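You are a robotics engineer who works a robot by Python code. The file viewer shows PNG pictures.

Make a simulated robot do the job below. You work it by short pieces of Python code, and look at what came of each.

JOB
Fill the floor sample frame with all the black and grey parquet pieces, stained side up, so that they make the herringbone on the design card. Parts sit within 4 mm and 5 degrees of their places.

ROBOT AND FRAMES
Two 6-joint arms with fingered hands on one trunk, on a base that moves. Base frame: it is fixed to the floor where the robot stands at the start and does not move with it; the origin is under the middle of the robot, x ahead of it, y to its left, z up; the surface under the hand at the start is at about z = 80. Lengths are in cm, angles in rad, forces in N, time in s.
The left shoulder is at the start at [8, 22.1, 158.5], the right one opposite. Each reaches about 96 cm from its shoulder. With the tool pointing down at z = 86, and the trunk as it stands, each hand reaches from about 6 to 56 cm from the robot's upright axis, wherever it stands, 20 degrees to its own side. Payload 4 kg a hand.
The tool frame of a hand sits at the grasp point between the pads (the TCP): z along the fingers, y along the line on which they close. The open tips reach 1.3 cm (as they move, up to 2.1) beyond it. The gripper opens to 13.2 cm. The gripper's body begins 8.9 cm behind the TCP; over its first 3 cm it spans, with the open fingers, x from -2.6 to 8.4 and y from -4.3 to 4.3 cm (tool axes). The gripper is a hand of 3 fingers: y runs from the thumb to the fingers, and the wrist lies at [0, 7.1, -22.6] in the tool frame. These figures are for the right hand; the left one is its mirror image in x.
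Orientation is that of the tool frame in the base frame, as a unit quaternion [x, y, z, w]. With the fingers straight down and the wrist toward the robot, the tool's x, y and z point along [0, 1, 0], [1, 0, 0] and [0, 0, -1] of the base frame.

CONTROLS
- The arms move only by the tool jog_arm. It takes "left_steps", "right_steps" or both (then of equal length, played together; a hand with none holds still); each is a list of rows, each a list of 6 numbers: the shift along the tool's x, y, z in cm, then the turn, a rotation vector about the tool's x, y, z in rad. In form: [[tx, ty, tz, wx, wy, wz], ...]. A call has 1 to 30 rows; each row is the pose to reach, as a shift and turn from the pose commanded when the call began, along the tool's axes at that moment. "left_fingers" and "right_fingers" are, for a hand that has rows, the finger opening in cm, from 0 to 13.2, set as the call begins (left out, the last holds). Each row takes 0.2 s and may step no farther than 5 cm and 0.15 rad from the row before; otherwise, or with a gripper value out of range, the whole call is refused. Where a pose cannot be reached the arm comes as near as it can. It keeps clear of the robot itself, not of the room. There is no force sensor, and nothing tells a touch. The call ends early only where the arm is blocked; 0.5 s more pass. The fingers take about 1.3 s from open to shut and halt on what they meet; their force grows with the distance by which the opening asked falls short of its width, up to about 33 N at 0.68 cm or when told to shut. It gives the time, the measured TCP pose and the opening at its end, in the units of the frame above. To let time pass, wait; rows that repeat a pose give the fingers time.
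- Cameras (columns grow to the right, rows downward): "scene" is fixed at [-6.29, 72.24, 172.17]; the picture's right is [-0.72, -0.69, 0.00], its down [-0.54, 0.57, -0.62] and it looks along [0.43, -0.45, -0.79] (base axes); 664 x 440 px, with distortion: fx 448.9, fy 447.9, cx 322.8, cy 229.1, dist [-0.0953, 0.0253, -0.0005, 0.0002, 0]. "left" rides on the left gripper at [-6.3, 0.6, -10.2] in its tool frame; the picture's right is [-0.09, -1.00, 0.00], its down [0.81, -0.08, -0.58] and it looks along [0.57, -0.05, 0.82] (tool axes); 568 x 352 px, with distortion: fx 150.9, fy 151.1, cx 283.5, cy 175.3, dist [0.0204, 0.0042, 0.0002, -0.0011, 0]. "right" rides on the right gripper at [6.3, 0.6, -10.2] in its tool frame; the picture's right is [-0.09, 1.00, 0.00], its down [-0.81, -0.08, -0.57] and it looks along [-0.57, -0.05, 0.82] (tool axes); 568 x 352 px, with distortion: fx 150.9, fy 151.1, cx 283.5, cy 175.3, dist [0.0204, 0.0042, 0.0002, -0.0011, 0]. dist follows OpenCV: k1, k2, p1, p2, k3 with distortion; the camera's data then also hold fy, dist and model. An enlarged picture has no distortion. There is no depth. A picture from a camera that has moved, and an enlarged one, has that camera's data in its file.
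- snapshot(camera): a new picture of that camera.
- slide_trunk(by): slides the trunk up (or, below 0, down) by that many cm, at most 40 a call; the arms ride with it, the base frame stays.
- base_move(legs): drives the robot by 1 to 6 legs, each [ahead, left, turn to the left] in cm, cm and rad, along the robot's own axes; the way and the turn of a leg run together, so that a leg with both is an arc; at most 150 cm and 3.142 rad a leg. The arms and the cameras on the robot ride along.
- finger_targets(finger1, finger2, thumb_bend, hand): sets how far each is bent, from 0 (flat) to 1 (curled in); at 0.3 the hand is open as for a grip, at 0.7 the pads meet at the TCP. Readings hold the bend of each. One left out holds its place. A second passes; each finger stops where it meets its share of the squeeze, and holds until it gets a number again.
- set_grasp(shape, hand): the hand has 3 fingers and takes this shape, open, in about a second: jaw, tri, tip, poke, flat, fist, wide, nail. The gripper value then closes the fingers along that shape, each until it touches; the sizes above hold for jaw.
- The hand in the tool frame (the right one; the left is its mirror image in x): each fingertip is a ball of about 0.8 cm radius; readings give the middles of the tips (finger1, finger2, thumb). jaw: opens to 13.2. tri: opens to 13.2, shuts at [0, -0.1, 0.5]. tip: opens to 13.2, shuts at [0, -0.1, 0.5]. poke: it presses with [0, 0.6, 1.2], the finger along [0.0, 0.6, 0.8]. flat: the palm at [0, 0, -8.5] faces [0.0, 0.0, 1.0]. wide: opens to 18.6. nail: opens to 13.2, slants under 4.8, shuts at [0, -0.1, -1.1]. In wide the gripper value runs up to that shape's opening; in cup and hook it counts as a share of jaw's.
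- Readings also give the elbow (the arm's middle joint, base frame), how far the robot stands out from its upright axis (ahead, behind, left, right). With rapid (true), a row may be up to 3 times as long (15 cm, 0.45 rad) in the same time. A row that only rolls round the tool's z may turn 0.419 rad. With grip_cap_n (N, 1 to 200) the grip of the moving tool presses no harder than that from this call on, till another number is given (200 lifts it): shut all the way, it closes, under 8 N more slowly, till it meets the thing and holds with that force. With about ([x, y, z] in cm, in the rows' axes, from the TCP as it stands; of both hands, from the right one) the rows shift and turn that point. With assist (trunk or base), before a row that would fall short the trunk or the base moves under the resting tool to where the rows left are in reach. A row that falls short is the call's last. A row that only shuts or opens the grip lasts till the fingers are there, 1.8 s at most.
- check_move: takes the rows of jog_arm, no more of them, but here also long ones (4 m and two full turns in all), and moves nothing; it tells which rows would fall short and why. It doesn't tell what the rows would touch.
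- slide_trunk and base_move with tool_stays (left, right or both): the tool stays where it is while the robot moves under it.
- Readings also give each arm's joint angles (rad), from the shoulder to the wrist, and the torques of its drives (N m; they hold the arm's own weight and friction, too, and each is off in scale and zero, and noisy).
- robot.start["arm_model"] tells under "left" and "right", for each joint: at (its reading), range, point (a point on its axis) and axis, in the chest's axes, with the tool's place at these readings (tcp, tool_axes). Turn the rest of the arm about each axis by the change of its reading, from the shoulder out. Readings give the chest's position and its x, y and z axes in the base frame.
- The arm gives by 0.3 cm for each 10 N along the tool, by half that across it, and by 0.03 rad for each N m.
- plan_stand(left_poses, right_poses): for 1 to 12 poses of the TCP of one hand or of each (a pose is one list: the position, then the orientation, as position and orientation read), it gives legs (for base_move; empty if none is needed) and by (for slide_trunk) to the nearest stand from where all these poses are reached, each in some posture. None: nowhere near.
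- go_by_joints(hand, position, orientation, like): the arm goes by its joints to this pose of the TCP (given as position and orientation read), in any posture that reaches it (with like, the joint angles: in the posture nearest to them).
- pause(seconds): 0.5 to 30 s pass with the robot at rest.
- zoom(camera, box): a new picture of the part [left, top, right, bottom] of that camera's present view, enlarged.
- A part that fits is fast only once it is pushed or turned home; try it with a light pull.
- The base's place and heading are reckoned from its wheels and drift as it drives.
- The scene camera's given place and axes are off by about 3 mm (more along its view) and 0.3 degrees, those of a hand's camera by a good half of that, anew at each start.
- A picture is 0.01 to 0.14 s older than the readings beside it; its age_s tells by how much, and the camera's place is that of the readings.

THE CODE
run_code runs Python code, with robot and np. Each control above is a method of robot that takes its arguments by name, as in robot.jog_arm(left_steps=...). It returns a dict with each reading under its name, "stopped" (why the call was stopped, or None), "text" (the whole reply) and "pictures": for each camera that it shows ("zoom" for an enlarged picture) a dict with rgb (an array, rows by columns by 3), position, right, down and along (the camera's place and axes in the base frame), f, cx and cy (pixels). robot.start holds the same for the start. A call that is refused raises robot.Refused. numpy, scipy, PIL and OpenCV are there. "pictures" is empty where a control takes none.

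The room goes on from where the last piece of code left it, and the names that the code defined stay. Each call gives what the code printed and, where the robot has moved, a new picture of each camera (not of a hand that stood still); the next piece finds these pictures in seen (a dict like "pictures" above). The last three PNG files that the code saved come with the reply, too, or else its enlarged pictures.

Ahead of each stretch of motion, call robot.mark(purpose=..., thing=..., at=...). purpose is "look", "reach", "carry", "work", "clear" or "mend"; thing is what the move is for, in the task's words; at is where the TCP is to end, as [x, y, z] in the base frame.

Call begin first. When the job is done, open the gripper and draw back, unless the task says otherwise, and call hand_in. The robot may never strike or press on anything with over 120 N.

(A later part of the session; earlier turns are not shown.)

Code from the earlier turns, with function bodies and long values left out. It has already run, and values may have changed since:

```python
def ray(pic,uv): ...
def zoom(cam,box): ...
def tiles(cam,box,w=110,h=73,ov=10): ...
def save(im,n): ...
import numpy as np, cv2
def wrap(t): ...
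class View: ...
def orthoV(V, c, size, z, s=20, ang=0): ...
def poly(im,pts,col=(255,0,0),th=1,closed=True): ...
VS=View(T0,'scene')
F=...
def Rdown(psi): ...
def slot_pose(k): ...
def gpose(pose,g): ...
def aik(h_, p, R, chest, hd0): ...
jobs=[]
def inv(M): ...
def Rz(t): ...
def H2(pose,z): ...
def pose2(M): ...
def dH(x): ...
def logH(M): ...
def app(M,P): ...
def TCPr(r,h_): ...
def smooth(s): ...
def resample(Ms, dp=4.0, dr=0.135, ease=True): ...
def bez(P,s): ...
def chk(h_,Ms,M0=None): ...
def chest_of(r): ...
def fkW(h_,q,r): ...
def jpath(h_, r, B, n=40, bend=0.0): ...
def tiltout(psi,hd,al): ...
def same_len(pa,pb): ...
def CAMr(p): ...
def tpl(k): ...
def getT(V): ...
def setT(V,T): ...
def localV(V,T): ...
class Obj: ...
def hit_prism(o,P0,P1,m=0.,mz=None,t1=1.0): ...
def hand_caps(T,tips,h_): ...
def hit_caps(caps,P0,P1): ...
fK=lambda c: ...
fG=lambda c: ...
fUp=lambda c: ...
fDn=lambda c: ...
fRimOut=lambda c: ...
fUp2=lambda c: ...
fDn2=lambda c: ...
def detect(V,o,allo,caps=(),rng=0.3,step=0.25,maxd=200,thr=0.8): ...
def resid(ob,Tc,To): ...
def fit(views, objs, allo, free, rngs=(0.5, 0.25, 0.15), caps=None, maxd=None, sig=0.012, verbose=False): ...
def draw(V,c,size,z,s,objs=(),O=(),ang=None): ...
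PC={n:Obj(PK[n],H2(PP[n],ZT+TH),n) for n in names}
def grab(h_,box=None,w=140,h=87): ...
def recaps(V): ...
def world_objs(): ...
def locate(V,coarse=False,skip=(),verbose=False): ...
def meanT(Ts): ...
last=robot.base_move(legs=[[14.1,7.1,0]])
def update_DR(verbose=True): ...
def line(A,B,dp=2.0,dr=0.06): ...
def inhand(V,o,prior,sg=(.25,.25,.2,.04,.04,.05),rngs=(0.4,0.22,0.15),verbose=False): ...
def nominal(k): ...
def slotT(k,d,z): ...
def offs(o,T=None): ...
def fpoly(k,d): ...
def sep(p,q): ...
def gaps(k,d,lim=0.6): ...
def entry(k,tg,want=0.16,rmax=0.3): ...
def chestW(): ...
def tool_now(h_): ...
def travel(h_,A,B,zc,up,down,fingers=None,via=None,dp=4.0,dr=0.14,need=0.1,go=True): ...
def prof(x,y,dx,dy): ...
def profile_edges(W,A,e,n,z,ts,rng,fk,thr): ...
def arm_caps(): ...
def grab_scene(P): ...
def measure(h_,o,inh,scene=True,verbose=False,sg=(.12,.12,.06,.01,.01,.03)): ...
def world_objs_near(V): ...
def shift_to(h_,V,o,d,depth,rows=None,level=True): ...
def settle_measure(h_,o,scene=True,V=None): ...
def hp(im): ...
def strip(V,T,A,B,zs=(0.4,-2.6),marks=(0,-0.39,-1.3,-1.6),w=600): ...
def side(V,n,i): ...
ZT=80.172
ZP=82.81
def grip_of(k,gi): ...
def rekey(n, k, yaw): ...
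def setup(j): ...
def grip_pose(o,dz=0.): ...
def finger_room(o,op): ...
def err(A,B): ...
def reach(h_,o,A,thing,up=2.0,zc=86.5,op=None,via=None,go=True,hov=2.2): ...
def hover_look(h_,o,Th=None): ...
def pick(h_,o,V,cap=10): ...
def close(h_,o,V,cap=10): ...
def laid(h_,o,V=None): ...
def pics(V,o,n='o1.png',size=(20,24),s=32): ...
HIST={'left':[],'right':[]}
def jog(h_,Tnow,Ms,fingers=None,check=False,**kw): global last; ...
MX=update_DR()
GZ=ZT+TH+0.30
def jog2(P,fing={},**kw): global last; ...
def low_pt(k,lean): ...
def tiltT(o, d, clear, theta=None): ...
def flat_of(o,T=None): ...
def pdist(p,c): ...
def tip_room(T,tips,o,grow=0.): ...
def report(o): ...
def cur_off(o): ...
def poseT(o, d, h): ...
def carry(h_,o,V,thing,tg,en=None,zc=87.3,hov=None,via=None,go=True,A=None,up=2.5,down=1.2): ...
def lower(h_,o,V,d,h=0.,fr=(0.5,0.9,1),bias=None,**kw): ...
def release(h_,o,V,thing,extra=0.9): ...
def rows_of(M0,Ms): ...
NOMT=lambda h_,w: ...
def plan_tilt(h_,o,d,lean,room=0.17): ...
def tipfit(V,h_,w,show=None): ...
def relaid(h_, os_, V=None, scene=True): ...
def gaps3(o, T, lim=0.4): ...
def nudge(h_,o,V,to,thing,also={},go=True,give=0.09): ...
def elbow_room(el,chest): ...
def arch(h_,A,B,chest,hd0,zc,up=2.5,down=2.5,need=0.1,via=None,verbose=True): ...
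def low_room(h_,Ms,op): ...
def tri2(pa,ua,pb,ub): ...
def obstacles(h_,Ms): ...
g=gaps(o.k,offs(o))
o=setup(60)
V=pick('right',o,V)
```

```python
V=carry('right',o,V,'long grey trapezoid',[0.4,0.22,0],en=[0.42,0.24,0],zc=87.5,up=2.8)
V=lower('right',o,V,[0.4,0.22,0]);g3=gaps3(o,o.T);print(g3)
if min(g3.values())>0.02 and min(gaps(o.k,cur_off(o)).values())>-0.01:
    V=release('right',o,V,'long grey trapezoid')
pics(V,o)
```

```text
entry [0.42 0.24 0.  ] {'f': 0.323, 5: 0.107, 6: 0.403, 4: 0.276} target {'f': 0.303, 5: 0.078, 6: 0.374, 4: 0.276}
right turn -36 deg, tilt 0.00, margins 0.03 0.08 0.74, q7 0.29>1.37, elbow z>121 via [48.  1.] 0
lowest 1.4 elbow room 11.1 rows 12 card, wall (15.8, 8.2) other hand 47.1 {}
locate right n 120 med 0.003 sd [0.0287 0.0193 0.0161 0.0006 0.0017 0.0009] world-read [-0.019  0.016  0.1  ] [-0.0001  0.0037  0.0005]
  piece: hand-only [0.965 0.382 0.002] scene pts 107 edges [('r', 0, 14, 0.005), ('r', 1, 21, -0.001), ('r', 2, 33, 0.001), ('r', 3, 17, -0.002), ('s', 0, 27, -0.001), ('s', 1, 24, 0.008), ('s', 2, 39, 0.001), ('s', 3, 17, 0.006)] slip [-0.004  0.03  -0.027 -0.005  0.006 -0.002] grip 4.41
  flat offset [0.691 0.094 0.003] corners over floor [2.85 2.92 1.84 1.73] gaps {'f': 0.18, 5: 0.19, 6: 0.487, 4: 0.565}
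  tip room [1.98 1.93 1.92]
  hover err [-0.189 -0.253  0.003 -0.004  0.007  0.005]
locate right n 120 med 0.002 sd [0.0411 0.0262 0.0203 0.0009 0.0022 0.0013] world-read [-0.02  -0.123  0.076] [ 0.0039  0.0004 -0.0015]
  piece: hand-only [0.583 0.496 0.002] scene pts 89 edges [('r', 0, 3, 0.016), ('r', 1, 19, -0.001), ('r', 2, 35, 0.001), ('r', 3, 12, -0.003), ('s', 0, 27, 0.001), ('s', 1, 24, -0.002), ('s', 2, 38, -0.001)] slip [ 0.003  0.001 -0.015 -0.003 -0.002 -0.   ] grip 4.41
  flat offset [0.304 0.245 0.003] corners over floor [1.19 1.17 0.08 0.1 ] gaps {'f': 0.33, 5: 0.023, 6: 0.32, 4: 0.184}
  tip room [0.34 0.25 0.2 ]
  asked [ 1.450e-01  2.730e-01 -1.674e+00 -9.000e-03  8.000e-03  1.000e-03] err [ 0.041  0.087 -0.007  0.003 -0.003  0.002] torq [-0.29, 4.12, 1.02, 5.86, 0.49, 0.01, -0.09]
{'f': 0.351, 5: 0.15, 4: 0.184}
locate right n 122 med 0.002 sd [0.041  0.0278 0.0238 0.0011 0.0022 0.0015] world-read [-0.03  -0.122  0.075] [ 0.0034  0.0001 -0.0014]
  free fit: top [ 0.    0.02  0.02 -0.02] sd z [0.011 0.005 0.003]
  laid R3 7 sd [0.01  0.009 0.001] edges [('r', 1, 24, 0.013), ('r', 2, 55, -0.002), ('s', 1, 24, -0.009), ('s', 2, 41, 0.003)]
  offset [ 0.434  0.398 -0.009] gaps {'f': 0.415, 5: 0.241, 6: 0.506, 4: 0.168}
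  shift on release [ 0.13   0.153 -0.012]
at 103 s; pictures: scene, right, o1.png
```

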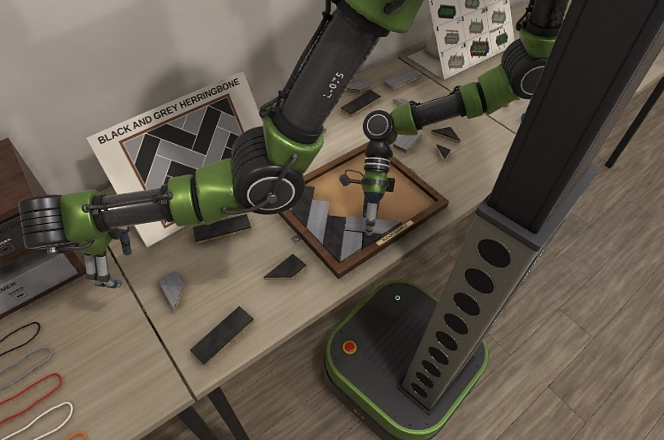

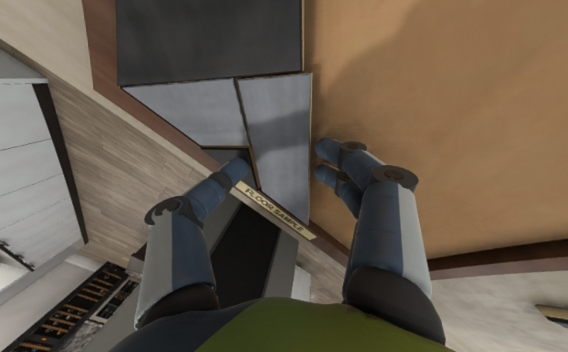

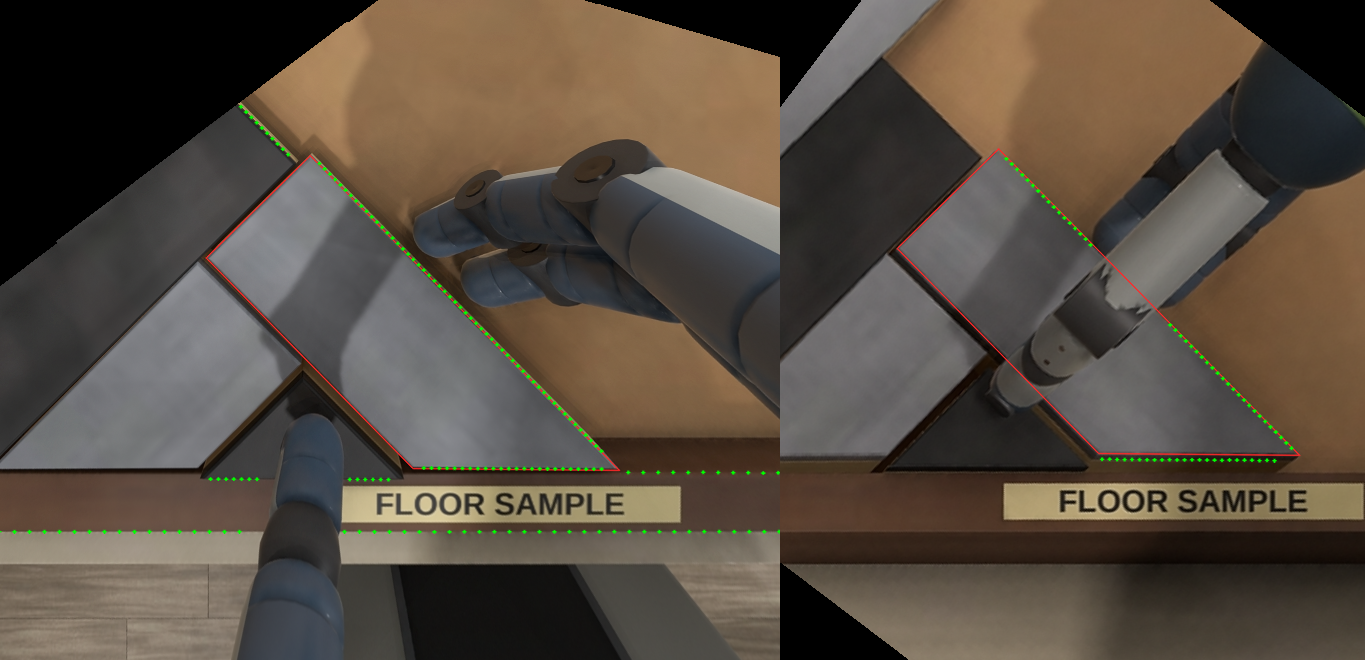

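```python
V=nudge('right',o,V,[-0.15,0.0],'long grey trapezoid',{PC['R8']:[-0.1,0.0,0.005],PC['R14']:[-0.03,-0.04,0]},give=0.11);pics(V,o);print(last['right_joint torques'],last['right_grip_width'])
```

```text
gap [0.436 0.453] tip heights [1.05 1.04 2.72] move [-0.976 -0.79 ] tip room [0.18 0.17 0.36] [0.18 0.17 0.36]
locate right n 97 med 0.001 sd [0.0451 0.0347 0.0324 0.0018 0.0025 0.002 ] world-read [ 0.065 -0.158  0.088] [ 0.0004  0.0003 -0.    ]
   R3 7 offset [-0.069  0.042 -0.004] sd [0.01  0.009 0.001] gaps {'f': 0.098, 5: 0.059, 6: 0.026, 4: 0.078} [('r', 1, 24, 0.01), ('r', 2, 40, 0.001), ('s', 1, 22, -0.011), ('s', 2, 39, -0.001)]
   R8 5 offset [-0.1    0.119 -0.002] sd [0.026 0.148 0.004] gaps {'l': 0.028, 'f': 0.199, 7: 0.059, 6: 0.318, 4: 0.023} [('r', 0, 24, 0.003), ('s', 0, 24, -0.002)]
   R14 6 offset [ 0.082 -0.047 -0.001] sd [0.006 0.016 0.003] gaps {'f': 0.033, 7: 0.026, 5: 0.318} [('r', 0, 13, 0.002), ('s', 0, 24, -0.0), ('s', 2, 16, -0.001)]
  hand err [ 0.072 -0.064  0.014 -0.002 -0.002  0.001]
[-0.53, 5.02, 0.68, 6.72, 0.73, 0.04, -0.15] 5.64
at 104 s; pictures: scene, right, o1.png
```

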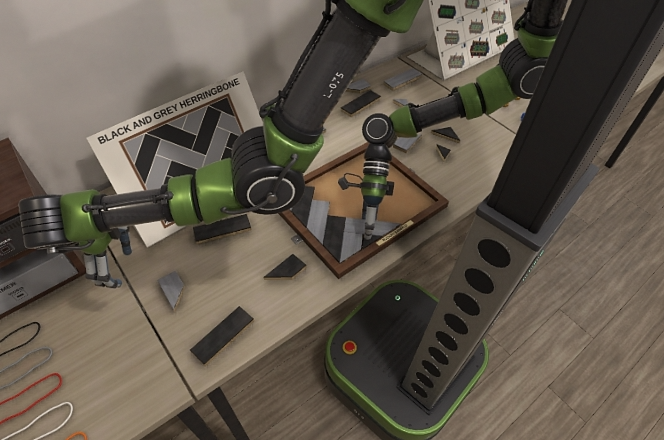

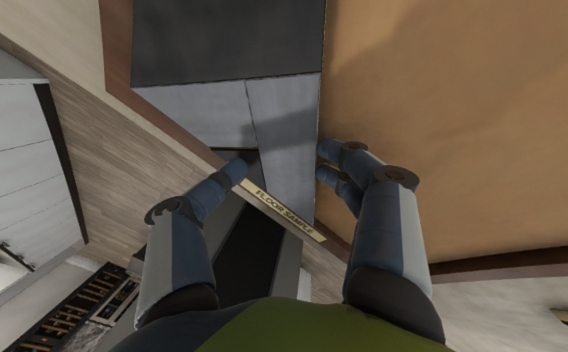

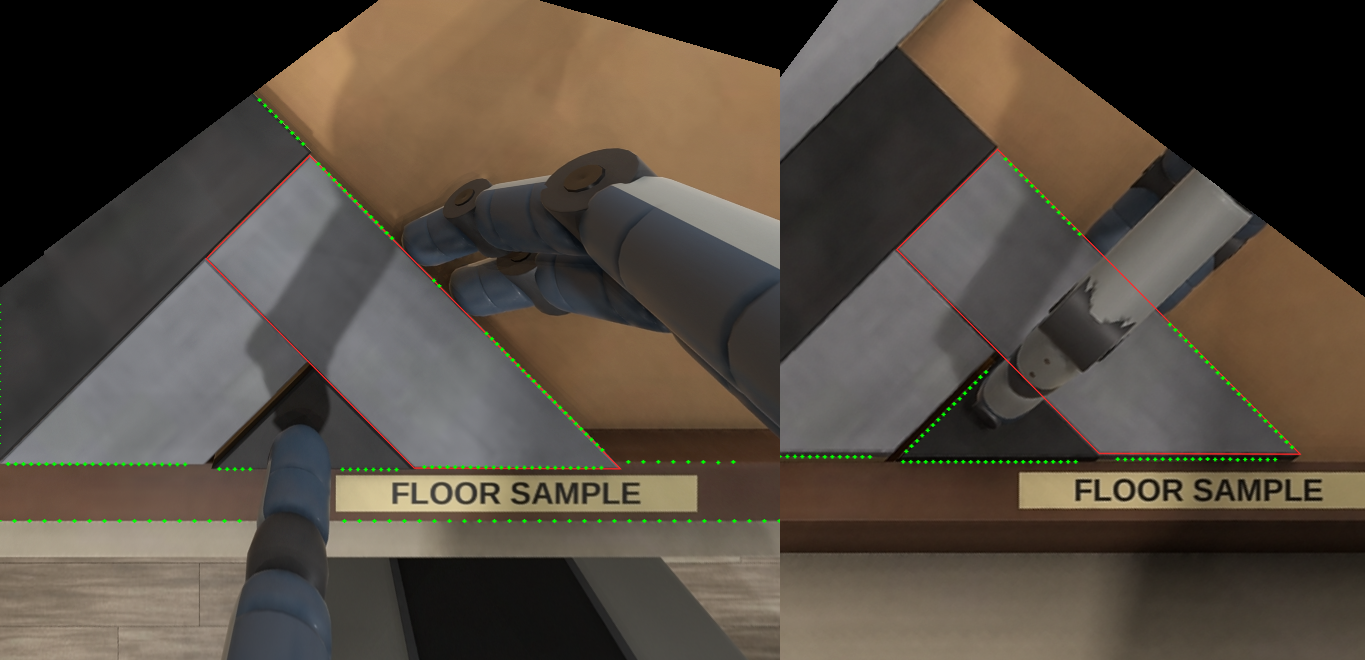

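```python
PC['R8'].T=slotT(5,[-0.06,0.119,-0.002],ZP)
o=setup(63);T=grip_pose(o);print(aik('right',T[:3,3],T[:3,:3],chestW(),0.)[:2],obstacles('right',[T]))
V=reach('right',o,V.tool,'black rectangle',up=2.5,zc=87);pics(V,o)
```

```text
(array([ 0.27239263,  0.26271346,  0.        ,  0.84507838,  0.32829463,
       -0.45271779,  2.67156506]), np.float64(0.33040493676175897)) (25.4, 4.9)
finger room 3.13
right turn -129 deg, tilt 0.00, margins 0.81 0.33 0.27, q7 1.35>2.73, elbow z>121 via [55. -3.] 0
lowest 1.1 elbow room 8.1 rows 19 card, wall (16.2, 4.9) other hand 46.2 {}
locate right n 407 med 0.004 sd [0.008  0.0108 0.0091 0.0005 0.0004 0.0002] world-read [0.017 0.069 0.072] [0.0004 0.0005 0.0022]
  hover err [-0.225  0.097 -0.03   0.005 -0.001 -0.002]
  piece refit [ 0.003 -0.004 -0.001] 144 0.004
at 109 s; pictures: scene, right, o1.png
```

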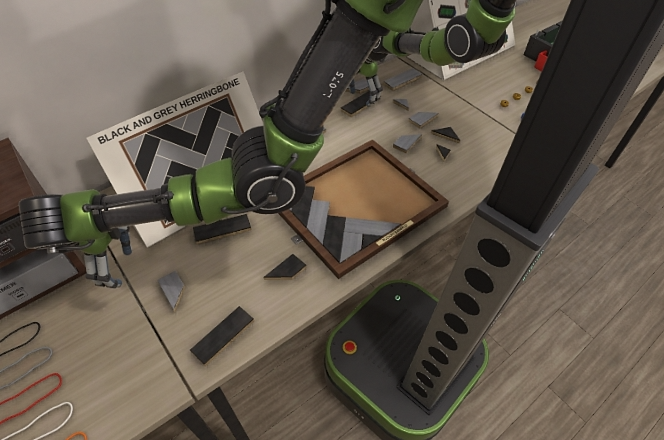

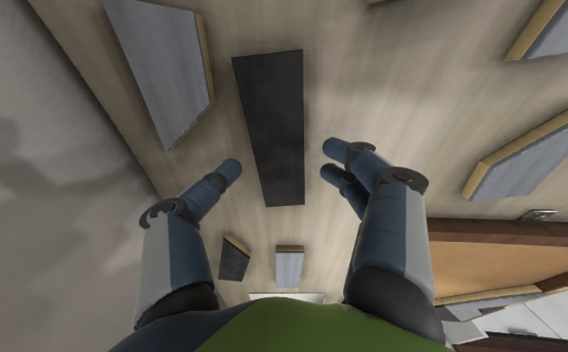

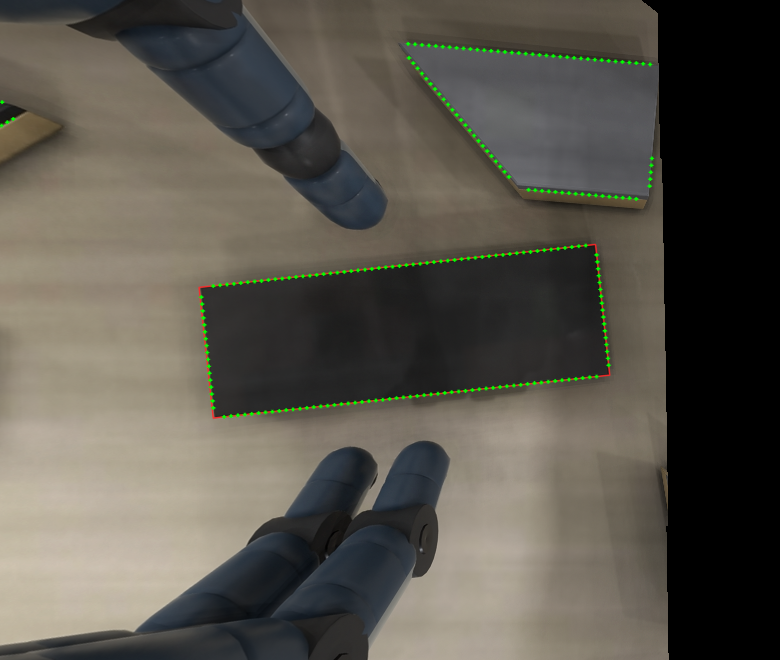

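```python
Sw=View(tiles('scene',[0,0,440,200],w=220,h=146));setT(Sw,getT(VS))
Hw=View(tiles('right',[0,0,300,352],w=190,h=118));setT(Hw,getT(V))
Lw=View([robot.snapshot(camera='left')['pictures']['left']]);setT(Lw,tool_now('left')@MX['left'])
ub=np.array([np.cos(F['t']),np.sin(F['t']),0]);hb=np.cross([0,0,1],ub)
def wallim(Vv,d,s=10):
    a,z=np.meshgrid(np.arange(-50,55,1/s),np.arange(112,76,-1/s));P=np.array([86.3,0,0])+hb*d+a[...,None]*ub+z[...,None]*np.array([0,0,1.])
    return np.clip(Vv.sample(P)[0],0,255).astype(np.uint8)
save(np.clip((np.vstack([wallim(Sw,2),wallim(Hw,2)]).astype(float)-70)*2.5,0,255).astype(np.uint8),'o1.png')
```

```text
at 109 s; pictures: o1.png
```

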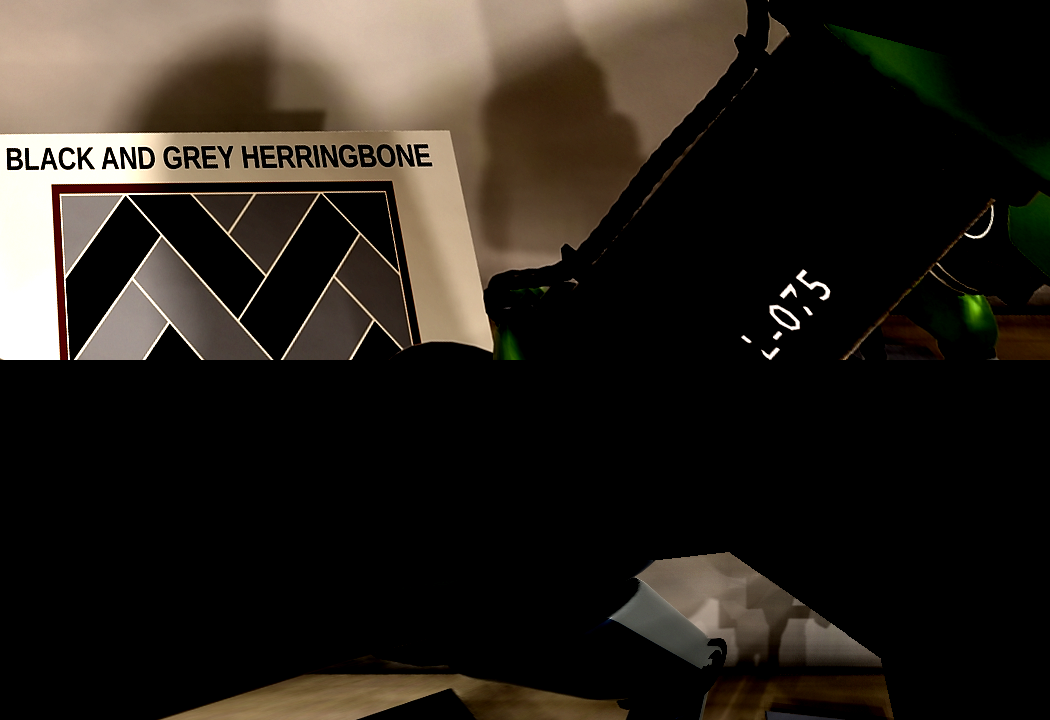

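```python
Lw=View(tiles('left',[400,220,568,352],w=95,h=59));setT(Lw,tool_now('left')@MX['left'])
def wallim(Vv,d,s=24):
    a,z=np.meshgrid(np.arange(0,50,1/s),np.arange(96,77,-1/s));P=np.array([86.3,0,0])+hb*d+a[...,None]*ub+z[...,None]*np.array([0,0,1.])
    return np.clip(Vv.sample(P)[0],0,255).astype(np.uint8)
save(np.clip((np.vstack([wallim(Lw,2),wallim(Hw,2)]).astype(float)-50)*2.2,0,255).astype(np.uint8),'o1.png')
save(zoom('left',[420,240,568,352])['rgb'],'o2.png')
```

```text
at 109 s; pictures: o1.png, o2.png
```

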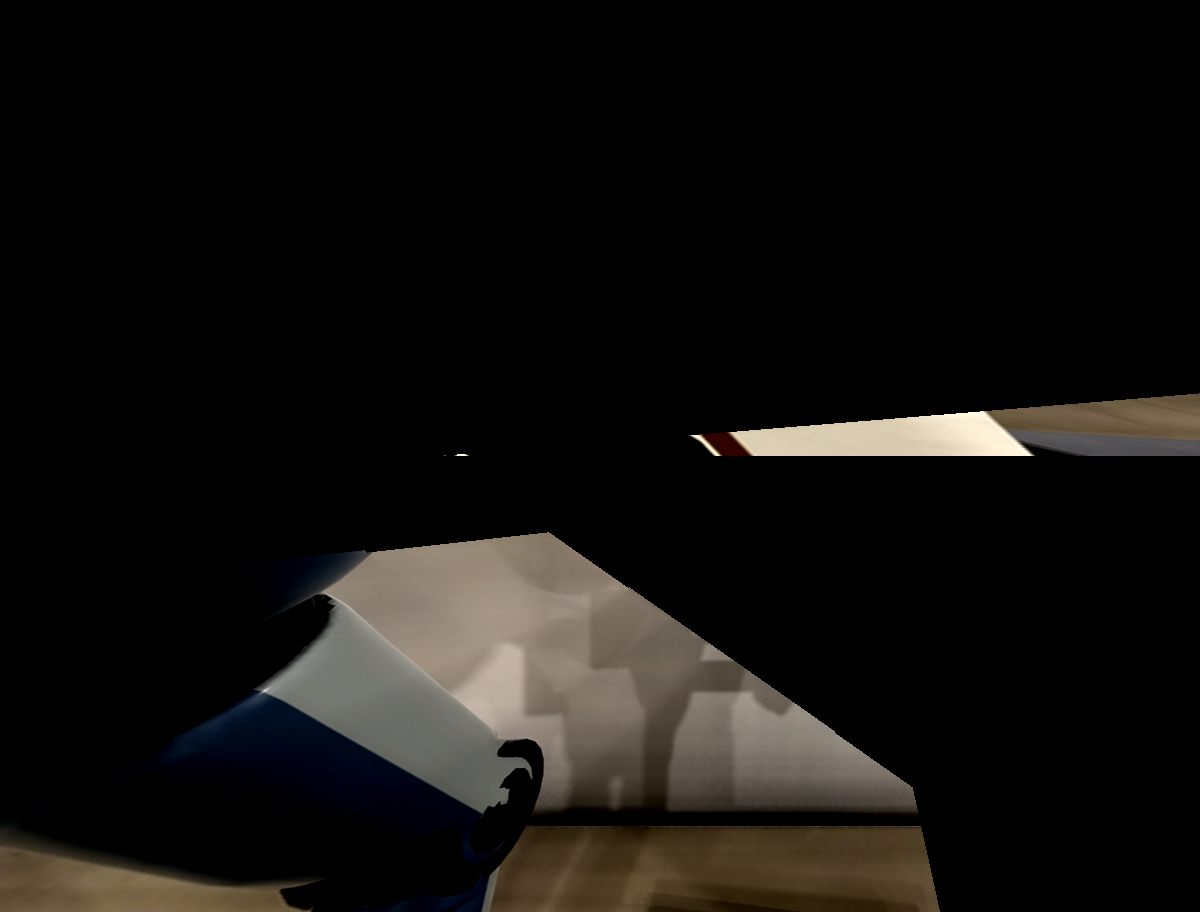

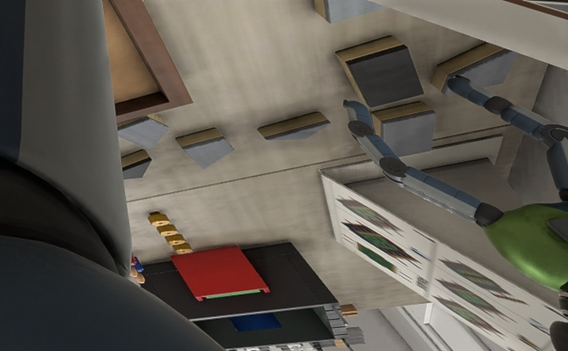

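```python
zt=zoom('right',[120,150,260,250]);save(zt['rgb'],'o2.png')
p=seen['right'];Tc=CAMr(p)
def in_tool(uv,x,pic=p):
    d=MX['right'][:3,:3]@Tc[:3,:3].T@ray(pic,uv)[0];c=MX['right'][:3,3];return (c+d*(x-c[0])/d[0]).round(2)
print(in_tool([[153,211]],1.05),in_tool([[402,178]],2.2),in_tool([[139,218]],0.6),in_tool([[134,280]],0.3))
im,px=orthoV(Hw,(80,-27),(16,30),ZT,30,ang=F['t']+np.pi/2)
for d in (0,1,2,3,4): poly(im,px(np.array([86.3,0])+hb[:2]*d+np.array([[12.],[16.]])*ub[:2]),closed=False)
save(im,'o1.png')
```

```text
[ 1.05 -6.34 -4.87] [ 2.2   5.43 -5.04] [ 0.6  -7.36 -4.86] [ 0.3  -5.44 -7.66]
at 109 s; pictures: o2.png, o1.png
```

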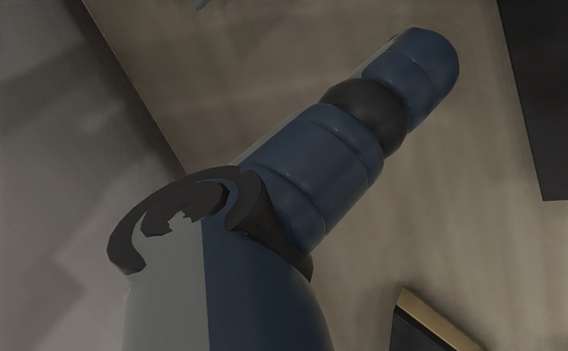

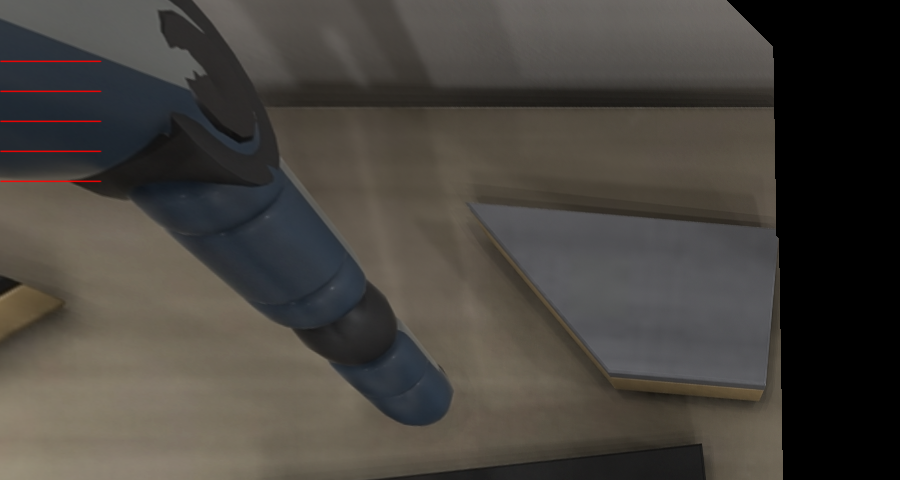

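```python
V=pick('right',o,V);pics(V,o)
plan_tilt('right',o,[0.1,0.1,0],[1,1])
for d in ([0.1,0.1,0],[0.12,0.08,0],[0.14,0.1,0],[0.15,0.05,0]): print(d,gaps(8,d),gaps3(o,poseT(o,d,0)))
```

```text
locate right n 278 med 0.004 sd [0.0081 0.0112 0.0094 0.0006 0.0005 0.0006] world-read [ 0.039  0.037 -0.011] [-0.0004  0.0001  0.0012]
  grip pose err [-0.016 -0.001  0.017 -0.004  0.007  0.   ]
locate right n 130 med 0.001 sd [0.0225 0.0168 0.0182 0.0009 0.0006 0.0009] world-read [ 0.054  0.051 -0.019] [-0.0003  0.0004  0.0002]
  grip 4.35 hand moved [ 0.035 -0.026 -0.017  0.     0.    -0.001]
piece R4 n 120 med 0.002 sd [0.0047 0.0088 0.0128 0.0021 0.0037 0.0009] moved [-0.006  0.004  0.014 -0.    -0.001 -0.003] top z 81.586 tips z [-0.14 -0.22 -0.16]
theta 0.23 clear 0.06 tip room [0.26 0.25 0.21] [0.14 0.13 0.33] q [-0.59 -0.13 -0.    1.31  0.94 -1.36  1.23] margin 0.64
[0.1, 0.1, 0] {7: 0.218, 3: 0.089, 4: 0.08} {7: 0.342, 3: 0.089, 4: 0.204}
[0.12, 0.08, 0] {7: 0.218, 3: 0.117, 4: 0.08} {7: 0.342, 3: 0.117, 4: 0.204}
[0.14, 0.1, 0] {7: 0.246, 3: 0.117, 4: 0.108} {7: 0.371, 3: 0.117, 4: 0.233}
[0.15, 0.05, 0] {7: 0.218, 3: 0.159, 4: 0.08} {7: 0.343, 3: 0.159, 4: 0.204}
at 111 s; pictures: scene, right, o1.png
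```

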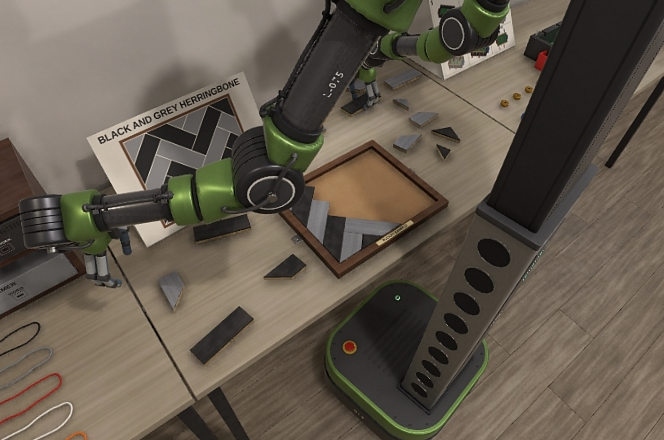

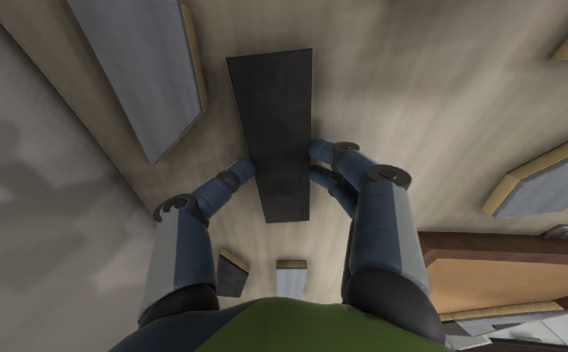

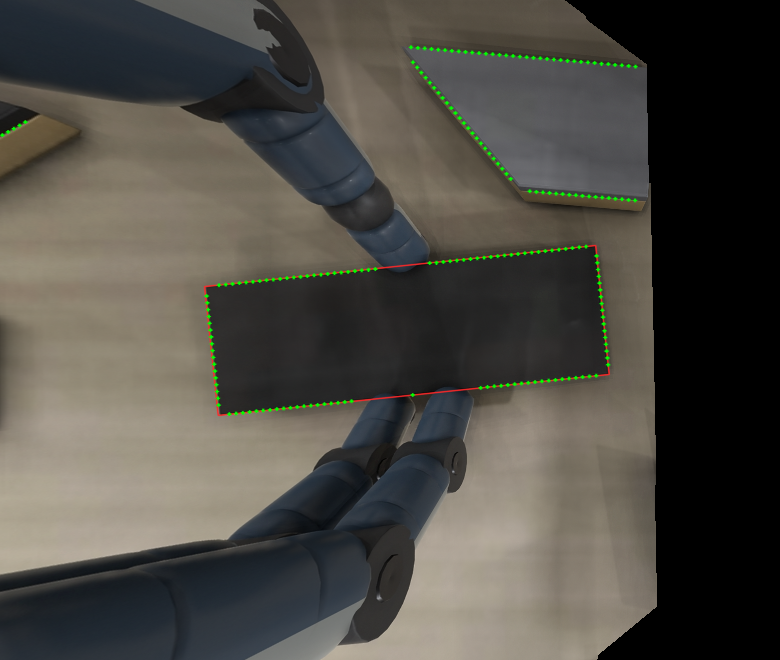

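```python
def lay(h_,o,V,thing,d,en=None,zc=87.5,up=2.8,h=0.,g3min=0.03,gmin=0.02,**kw):
    V=carry(h_,o,V,thing,d,en=d if en is None else en,zc=zc,up=up,**kw)
    V=lower(h_,o,V,d,h=h);g3=gaps3(o,o.T);g=gaps(o.k,cur_off(o));print('3D gaps',g3)
    if min(list(g3.values())+[1])>g3min and min(g.values())>gmin: V=release(h_,o,V,thing)
    else: print('NOT RELEASED')
    pics(V,o);return V
V=lay('right',o,V,'black rectangle',[0.135,0.1,0])
```

```text
entry [0.14 0.1  0.  ] {7: 0.243, 3: 0.113, 4: 0.105} target {7: 0.243, 3: 0.113, 4: 0.105}
right turn 129 deg, tilt 0.00, margins 0.31 0.32 0.61, q7 2.69>1.28, elbow z>121 via [ 66. -14.] 0
lowest 1.4 elbow room 9.9 rows 19 card, wall (16.1, 4.8) other hand 46.6 {}
locate right n 213 med 0.003 sd [0.0481 0.0312 0.0147 0.0008 0.0016 0.0015] world-read [-0.057  0.061  0.144] [-0.0007  0.0006  0.0012]
  piece: hand-only [ 0.574  0.502 -0.001] scene pts 118 edges [('r', 0, 33, 0.002), ('r', 1, 13, -0.01), ('r', 2, 38, 0.0), ('r', 3, 13, 0.012), ('s', 0, 45, -0.0), ('s', 1, 17, 0.018), ('s', 2, 39, 0.0), ('s', 3, 17, 0.004)] slip [-0.017  0.016 -0.004 -0.001  0.006 -0.   ] grip 4.35
  flat offset [ 0.314  0.212 -0.003] corners over floor [2.72 2.63 1.55 1.64] gaps {7: 0.455, 3: 0.166, 4: 0.33}
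  tip room [1.84 1.75 1.68]
  hover err [ 0.053 -0.219 -0.16  -0.001 -0.005 -0.002]
locate right n 191 med 0.004 sd [0.0336 0.0297 0.0171 0.0008 0.0014 0.0013] world-read [-0.005 -0.094  0.08 ] [0.0009 0.0014 0.0019]
  piece: hand-only [0.301 0.348 0.006] scene pts 104 edges [('r', 1, 16, -0.004), ('r', 2, 38, -0.0), ('s', 0, 46, -0.0), ('s', 1, 17, 0.003), ('s', 2, 38, 0.001), ('s', 3, 3, 0.084)] slip [ 0.032 -0.025 -0.022  0.002  0.001  0.   ] grip 4.35
  flat offset [0.061 0.052 0.005] corners over floor [ 1.09  1.02 -0.07  0.01] gaps {7: 0.143, 3: 0.082, 4: -0.021}
  tip room [0.23 0.15 0.07]
  asked [-7.200e-02  2.060e-01 -1.537e+00 -1.000e-03 -7.000e-03 -1.000e-03] err [-0.008  0.096 -0.062  0.004 -0.002  0.006] torq [0.28, 6.04, 1.27, 5.98, 0.42, -0.19, -0.07]
3D gaps {7: 0.269, 3: 0.082, 4: 0.105}
NOT RELEASED
at 117 s; pictures: scene, right, o1.png
```

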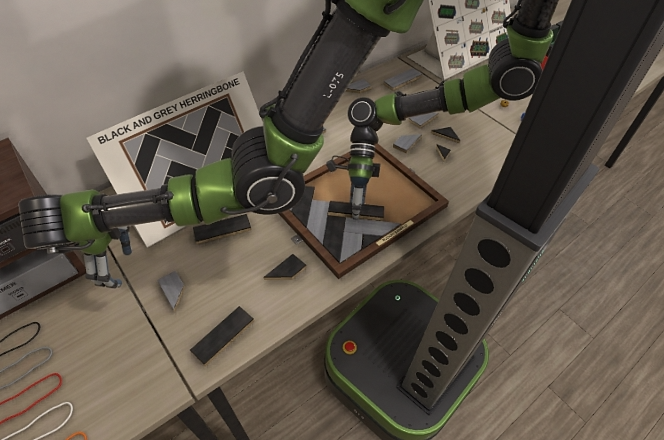

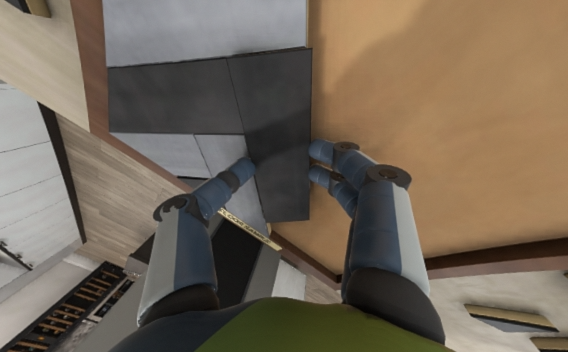

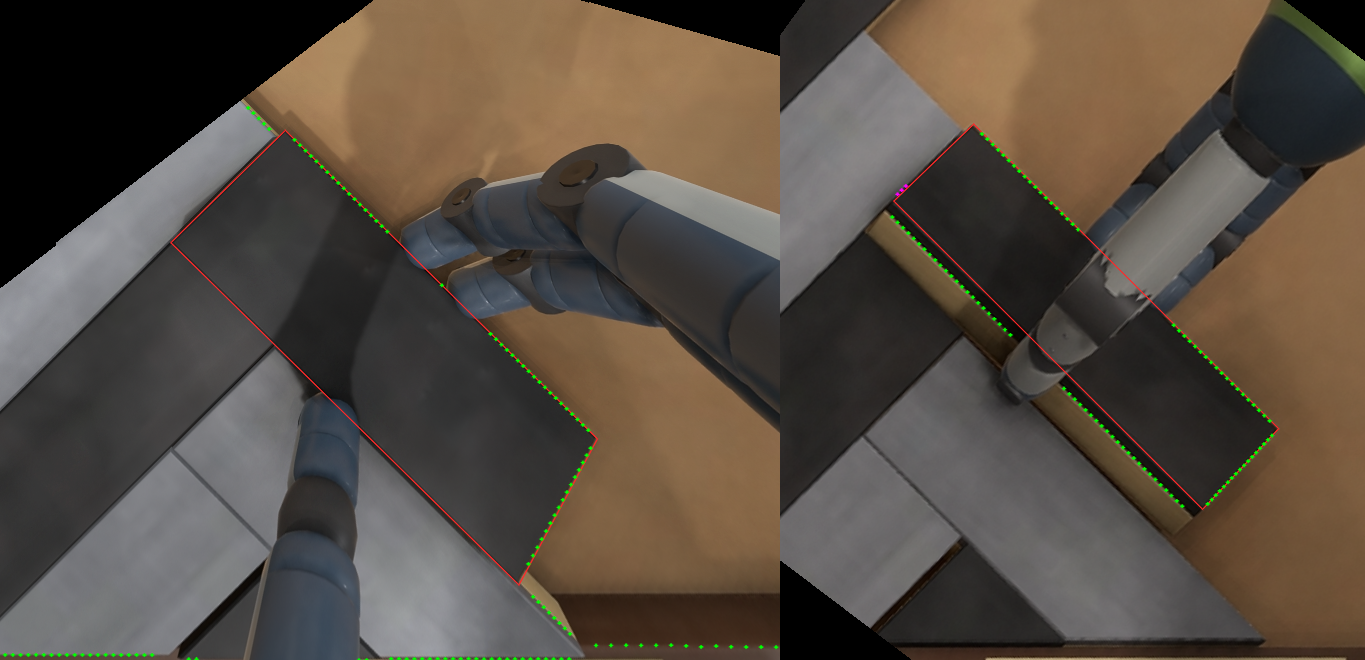

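```python
V=release('right',o,V,'black rectangle');pics(V,o)
def qof(h_,T,q0=None):
    return aik(h_,T[:3,3],T[:3,:3],chestW(),0.)[0][[0,1,3,4,5,6]]
np.set_printoptions(suppress=True,linewidth=200)
Hh=HIST['right'];prev=None
for a,b in zip(Hh[:-1],Hh[1:]):
    Q=np.array([qof('right',a['T0'])]+[qof('right',a['T0']@dH(np.array(r))) for r in a['rows']]);dq=Q[-1]-Q[0]
    if np.abs(dq).max()<1e-5: continue
    e=qof('right',b['T0'])-Q[-1];ld=Q[-1]-Q[-2]
    print('LONG ' if len(Q)>8 else 'short',(ld*1000 if len(Q)>8 else dq*1000).round().astype(int),' err',(e*1000).round(1))
```

```text
locate right n 200 med 0.004 sd [0.0316 0.0293 0.0173 0.0007 0.0013 0.0012] world-read [-0.007 -0.09   0.079] [0.0006 0.0017 0.0019]
  free fit: top [-0.03 -0.06 -0.03 -0.  ] sd z [0.015 0.007 0.004]
  laid R4 8 sd [0.008 0.007 0.001] edges [('r', 1, 17, -0.034), ('r', 2, 55, 0.004), ('s', 1, 17, 0.006), ('s', 2, 41, -0.007)]
  offset [0.172 0.169 0.005] gaps {7: 0.305, 3: 0.08, 4: 0.144}
  shift on release [ 0.111  0.117 -0.   ]
LONG  [ 0  2 -6  0  4 -2]  err [-0.1 -6.1  9.9  3.3  2.3  2.5]
short [   0   48 -141   -9   80  -38]  err [-2.6  5.7 -9.3 -4.1 -0.2 -2. ]
LONG  [  0  14 -52 -43  26  51]  err [-2.1  3.3 -3.5 -2.8 -7.9  2.9]
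short [  6  20 -75 -66  50  79]  err [ 2.3 -1.7  1.9  2.7  5.3 -5.3]
short [ 13  19 -20   9   9 -16]  err [-0.1 -1.2  2.9  3.2 -1.8 -3.5]
LONG  [  5  12 -37   7  19  20]  err [-2.4  3.4 -9.1  2.5  3.1  4.6]
short [  2  25 -83   2  54  25]  err [-3.2 -0.9  0.9  1.7 -2.4  1.4]
LONG  [  0  14 -51 -33  23  45]  err [-0.9  0.7 -0.9  0.7 -1.6  0.5]
short [  6  22 -75 -46  39  62]  err [-3.1 -0.5  3.5 -1.6 -8.4  0.5]
short [ 13  18 -18   4  10 -11]  err [ 2.  -2.   1.8  2.   2.  -3.2]
LONG  [  3  20 -63 -25  38  31]  err [ -3.1   7.2 -16.9   3.6   4.8   3.7]
short [   3   34 -113  -70   69   78]  err [ -2.1   1.7  -5.3 -11.1   3.6   9. ]
LONG  [  0  11 -48 -17  30  27]  err [-2.9 -7.9 13.3 -0.5 -8.   2.5]
short [ 18  16 -58   9  57   7]  err [ 2.  -0.7  0.7  3.1  5.8 -3.1]
short [ 0  0  1  3 -6 -3]  err [-0.4  1.6 -0.4  2.3 -6.2 -7.1]
LONG  [  6  13 -36   6  19  15]  err [ 0.5  2.5 -5.8  4.5  2.  -0.4]
short [ -1  28 -85  -1  53  24]  err [-7.7  0.9 -3.   2.   1.  11. ]
LONG  [  0  11 -46   0  28 -21]  err [ 0.1 -8.3 11.9  0.3 -0.8 -3.2]
short [ -2  21 -61  -2  32 -13]  err [-0.1  1.   0.4 -1.2 -3.   4.1]
LONG  [  3  32 -90  -3  56 -14]  err [  1.2   7.8 -17.7   3.4   3.2  -1.5]
short [  -1   89 -229   -8  143  -33]  err [ 0.1 -7.1 14.2  3.2 -1.9  2.1]
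LONG  [  0  14 -49   9  20 -30]  err [  3.8  -2.3   1.7  -1.6 -11.5   0.6]
short [-12  24 -71   8  45 -37]  err [-1.2  0.8 -1.1  1.2  1.9 -5.1]
short [-47   8  -7   8  35  27]  err [ 1.5  0.1  1.5 -4.1 -2.4  1.1]
LONG  [ -2  16 -52   0  37   5]  err [ 1.4 -7.5  9.2  5.3 -2.2 -0.8]
short [  -1   53 -148   45   91  -56]  err [ -3.1   2.8  -1.9 -18.9  -4.8  16.1]
LONG  [  0  14 -50   5  22 -30]  err [ 4.9 -2.8 -1.2 -3.   2.8 -7.2]
short [ -9  26 -74   6  30 -31]  err [-1.4  2.3 -5.   2.  -0.1 -8.1]
at 118 s; pictures: scene, right, o1.png
```

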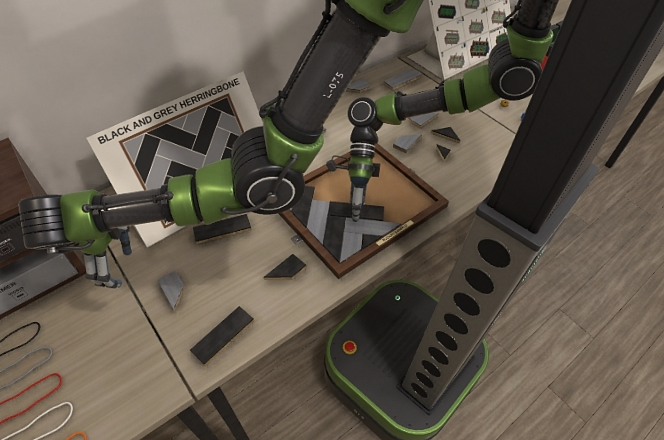

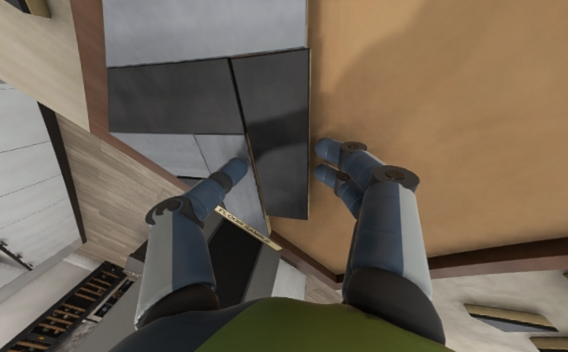

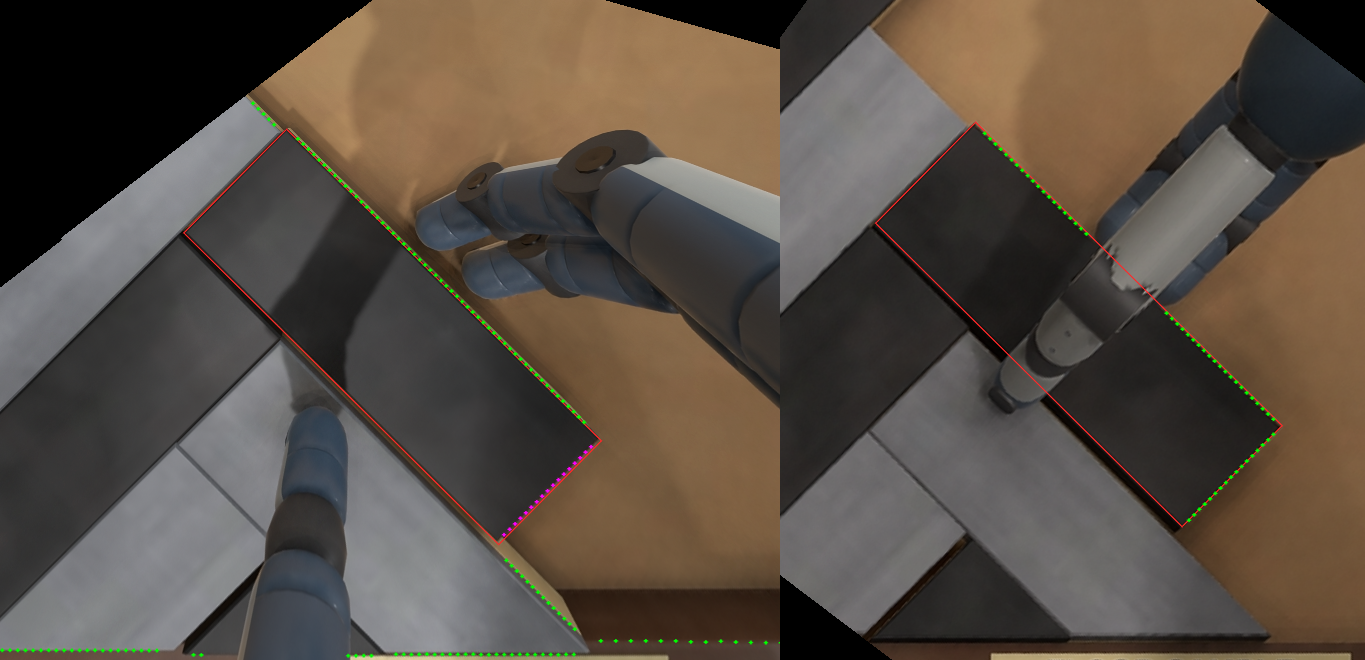

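```python
V=nudge('right',o,V,[-0.05,0.0],'black rectangle',{PC['R15']:[-0.02,0.11,-0.002]},give=0.12);pics(V,o);print(last['right_joint torques'],last['right_grip_width'])
```

```text
gap [0.492 0.5  ] tip heights [0.95 0.94 2.63] move [-0.657 -0.605] tip room [0.08 0.07 0.27] [0.08 0.07 0.27]
locate right n 178 med 0.005 sd [0.0357 0.029  0.0182 0.0008 0.0016 0.0011] world-read [0.041 0.012 0.085] [0.0003 0.0005 0.0012]
   R4 8 offset [-0.06  -0.01  -0.007] sd [0.008 0.006 0.001] gaps {7: 0.014, 3: 0.053, 4: 0.001} [('r', 1, 16, -0.039), ('r', 2, 42, -0.003), ('s', 1, 17, 0.005), ('s', 2, 41, 0.003)]
   R15 4 offset [-0.043  0.11  -0.001] sd [0.148 0.03  0.004] gaps {'l': 0.03, 'f': 0.253, 7: 0.099, 8: 0.001, 5: 0.056, 3: 0.0} [('r', 0, 24, -0.01), ('s', 0, 24, 0.007)]
  hand err [-0.018 -0.001 -0.024 -0.    -0.001 -0.001]
[-0.87, 5.11, 0.81, 6.42, 0.73, -0.05, -0.08] 5.66
at 119 s; pictures: scene, right, o1.png
```

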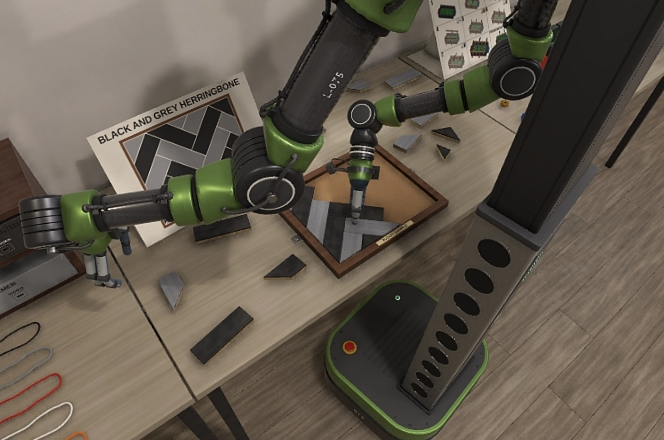

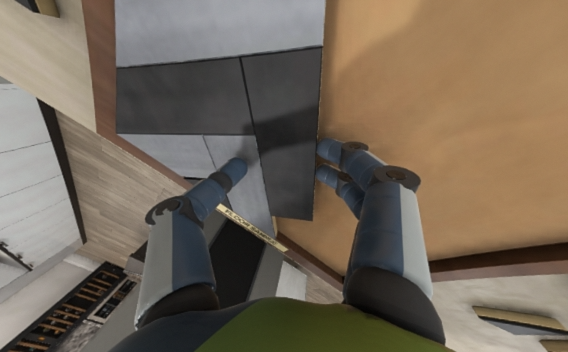

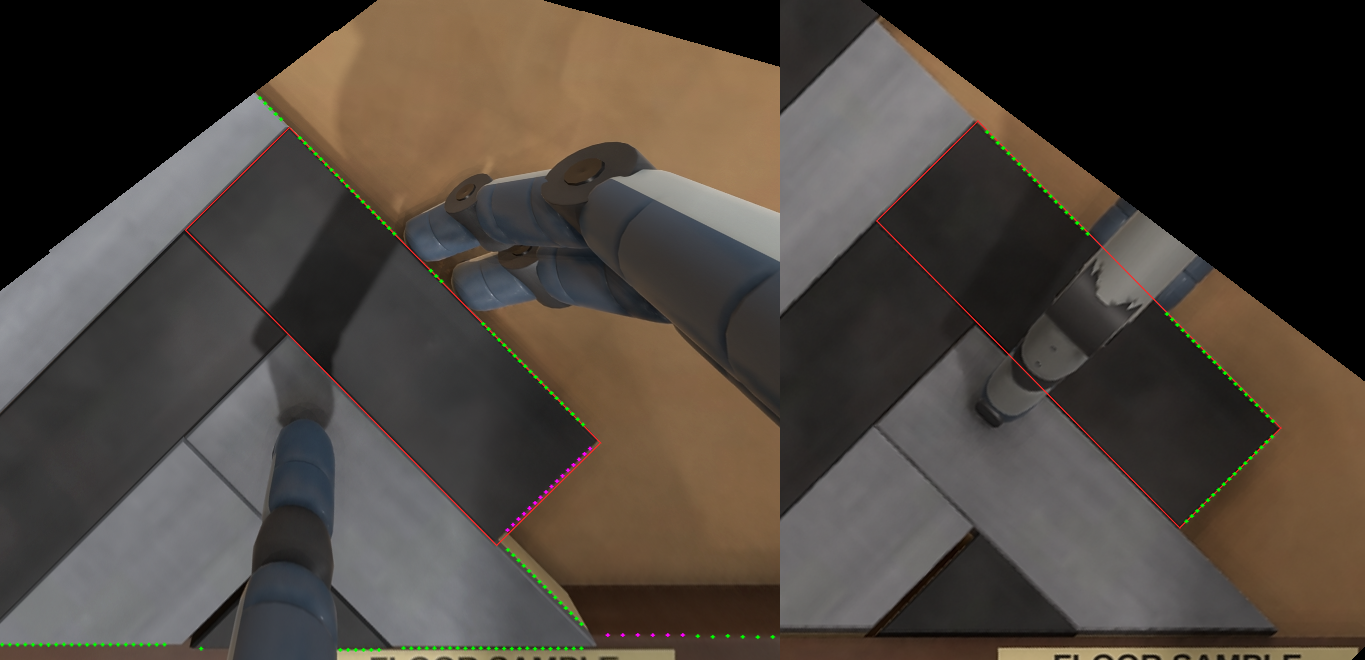

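```python
o=setup(85)
def feas(j,dzs=(0,-3,-5,-7,-9,-12)):
    n,k,gi,best=jobs[j][:4];xy,psi=gpose(best,grip_of(k,gi));xy2,psi2=gpose(slot_pose(k),grip_of(k,gi));out=[]
    for h_ in ('left','right'):
        s=''
        for dz in dzs:
            ch=np.r_[chestW()[:2],158.5+dz];m=[float(aik(h_,np.r_[p,z],Rdown(a),ch,0.)[1]) for p,a,z in ((xy,psi,GZ),(xy,psi,GZ+3),(xy2,psi2,83.5),(xy2,psi2,86))]
            s+=' %5.2f/%5.2f'%(min(m[:2]),min(m[2:]))
        out.append(s)
    print(j,n,k,gi,round(np.degrees(wrap(psi))),round(np.degrees(wrap(psi2))),'L',out[0],'\n                     R',out[1])
for j in (85,47,46,91): feas(j)
print(obstacles('right',[grip_pose(o),grip_pose(o,2.2),grip_pose(o,10)]),tool_now('left')[:3,3])
```

```text
85 R6 9 0 171 -54 L  -10.02/ 0.02 -9.42/-0.08 -9.03/-0.14 -8.67/-0.20 -8.31/-0.26 -7.81/-0.34 
                     R  -0.83/ 0.61 -0.07/ 0.54  0.18/ 0.49  0.33/ 0.45  0.45/ 0.40  0.51/ 0.34
47 R1 10 0 155 -54 L  -3.24/ 0.07 -2.64/-0.03 -2.26/-0.10 -1.89/-0.16 -1.54/-0.22 -1.04/-0.30 
                     R  -1.58/ 0.55 -0.98/ 0.47 -0.59/ 0.42 -0.08/ 0.38  0.17/ 0.33  0.37/ 0.26
46 R1 4 1 -25 -144 L  -6.98/ 0.64 -6.38/ 0.61 -5.99/ 0.59 -5.62/ 0.58 -5.27/ 0.51 -4.77/ 0.42 
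                     R  -4.31/ 0.61 -3.71/ 0.61 -3.33/ 0.61 -2.96/ 0.61 -2.61/ 0.60 -2.11/ 0.56
91 R7 11 0 -90 171 L  -8.84/ 0.70 -8.24/ 0.64 -7.86/ 0.60 -7.49/ 0.57 -7.14/ 0.54 -6.64/ 0.51 
                     R  -0.06/ 0.83  0.28/ 0.95  0.23/ 0.91  0.17/ 0.87  0.11/ 0.84  0.03/ 0.75
(4.2, 3.0) [55.96760109 65.10370641 98.00538758]
at 119 s; pictures: none, as the robot has not moved
```

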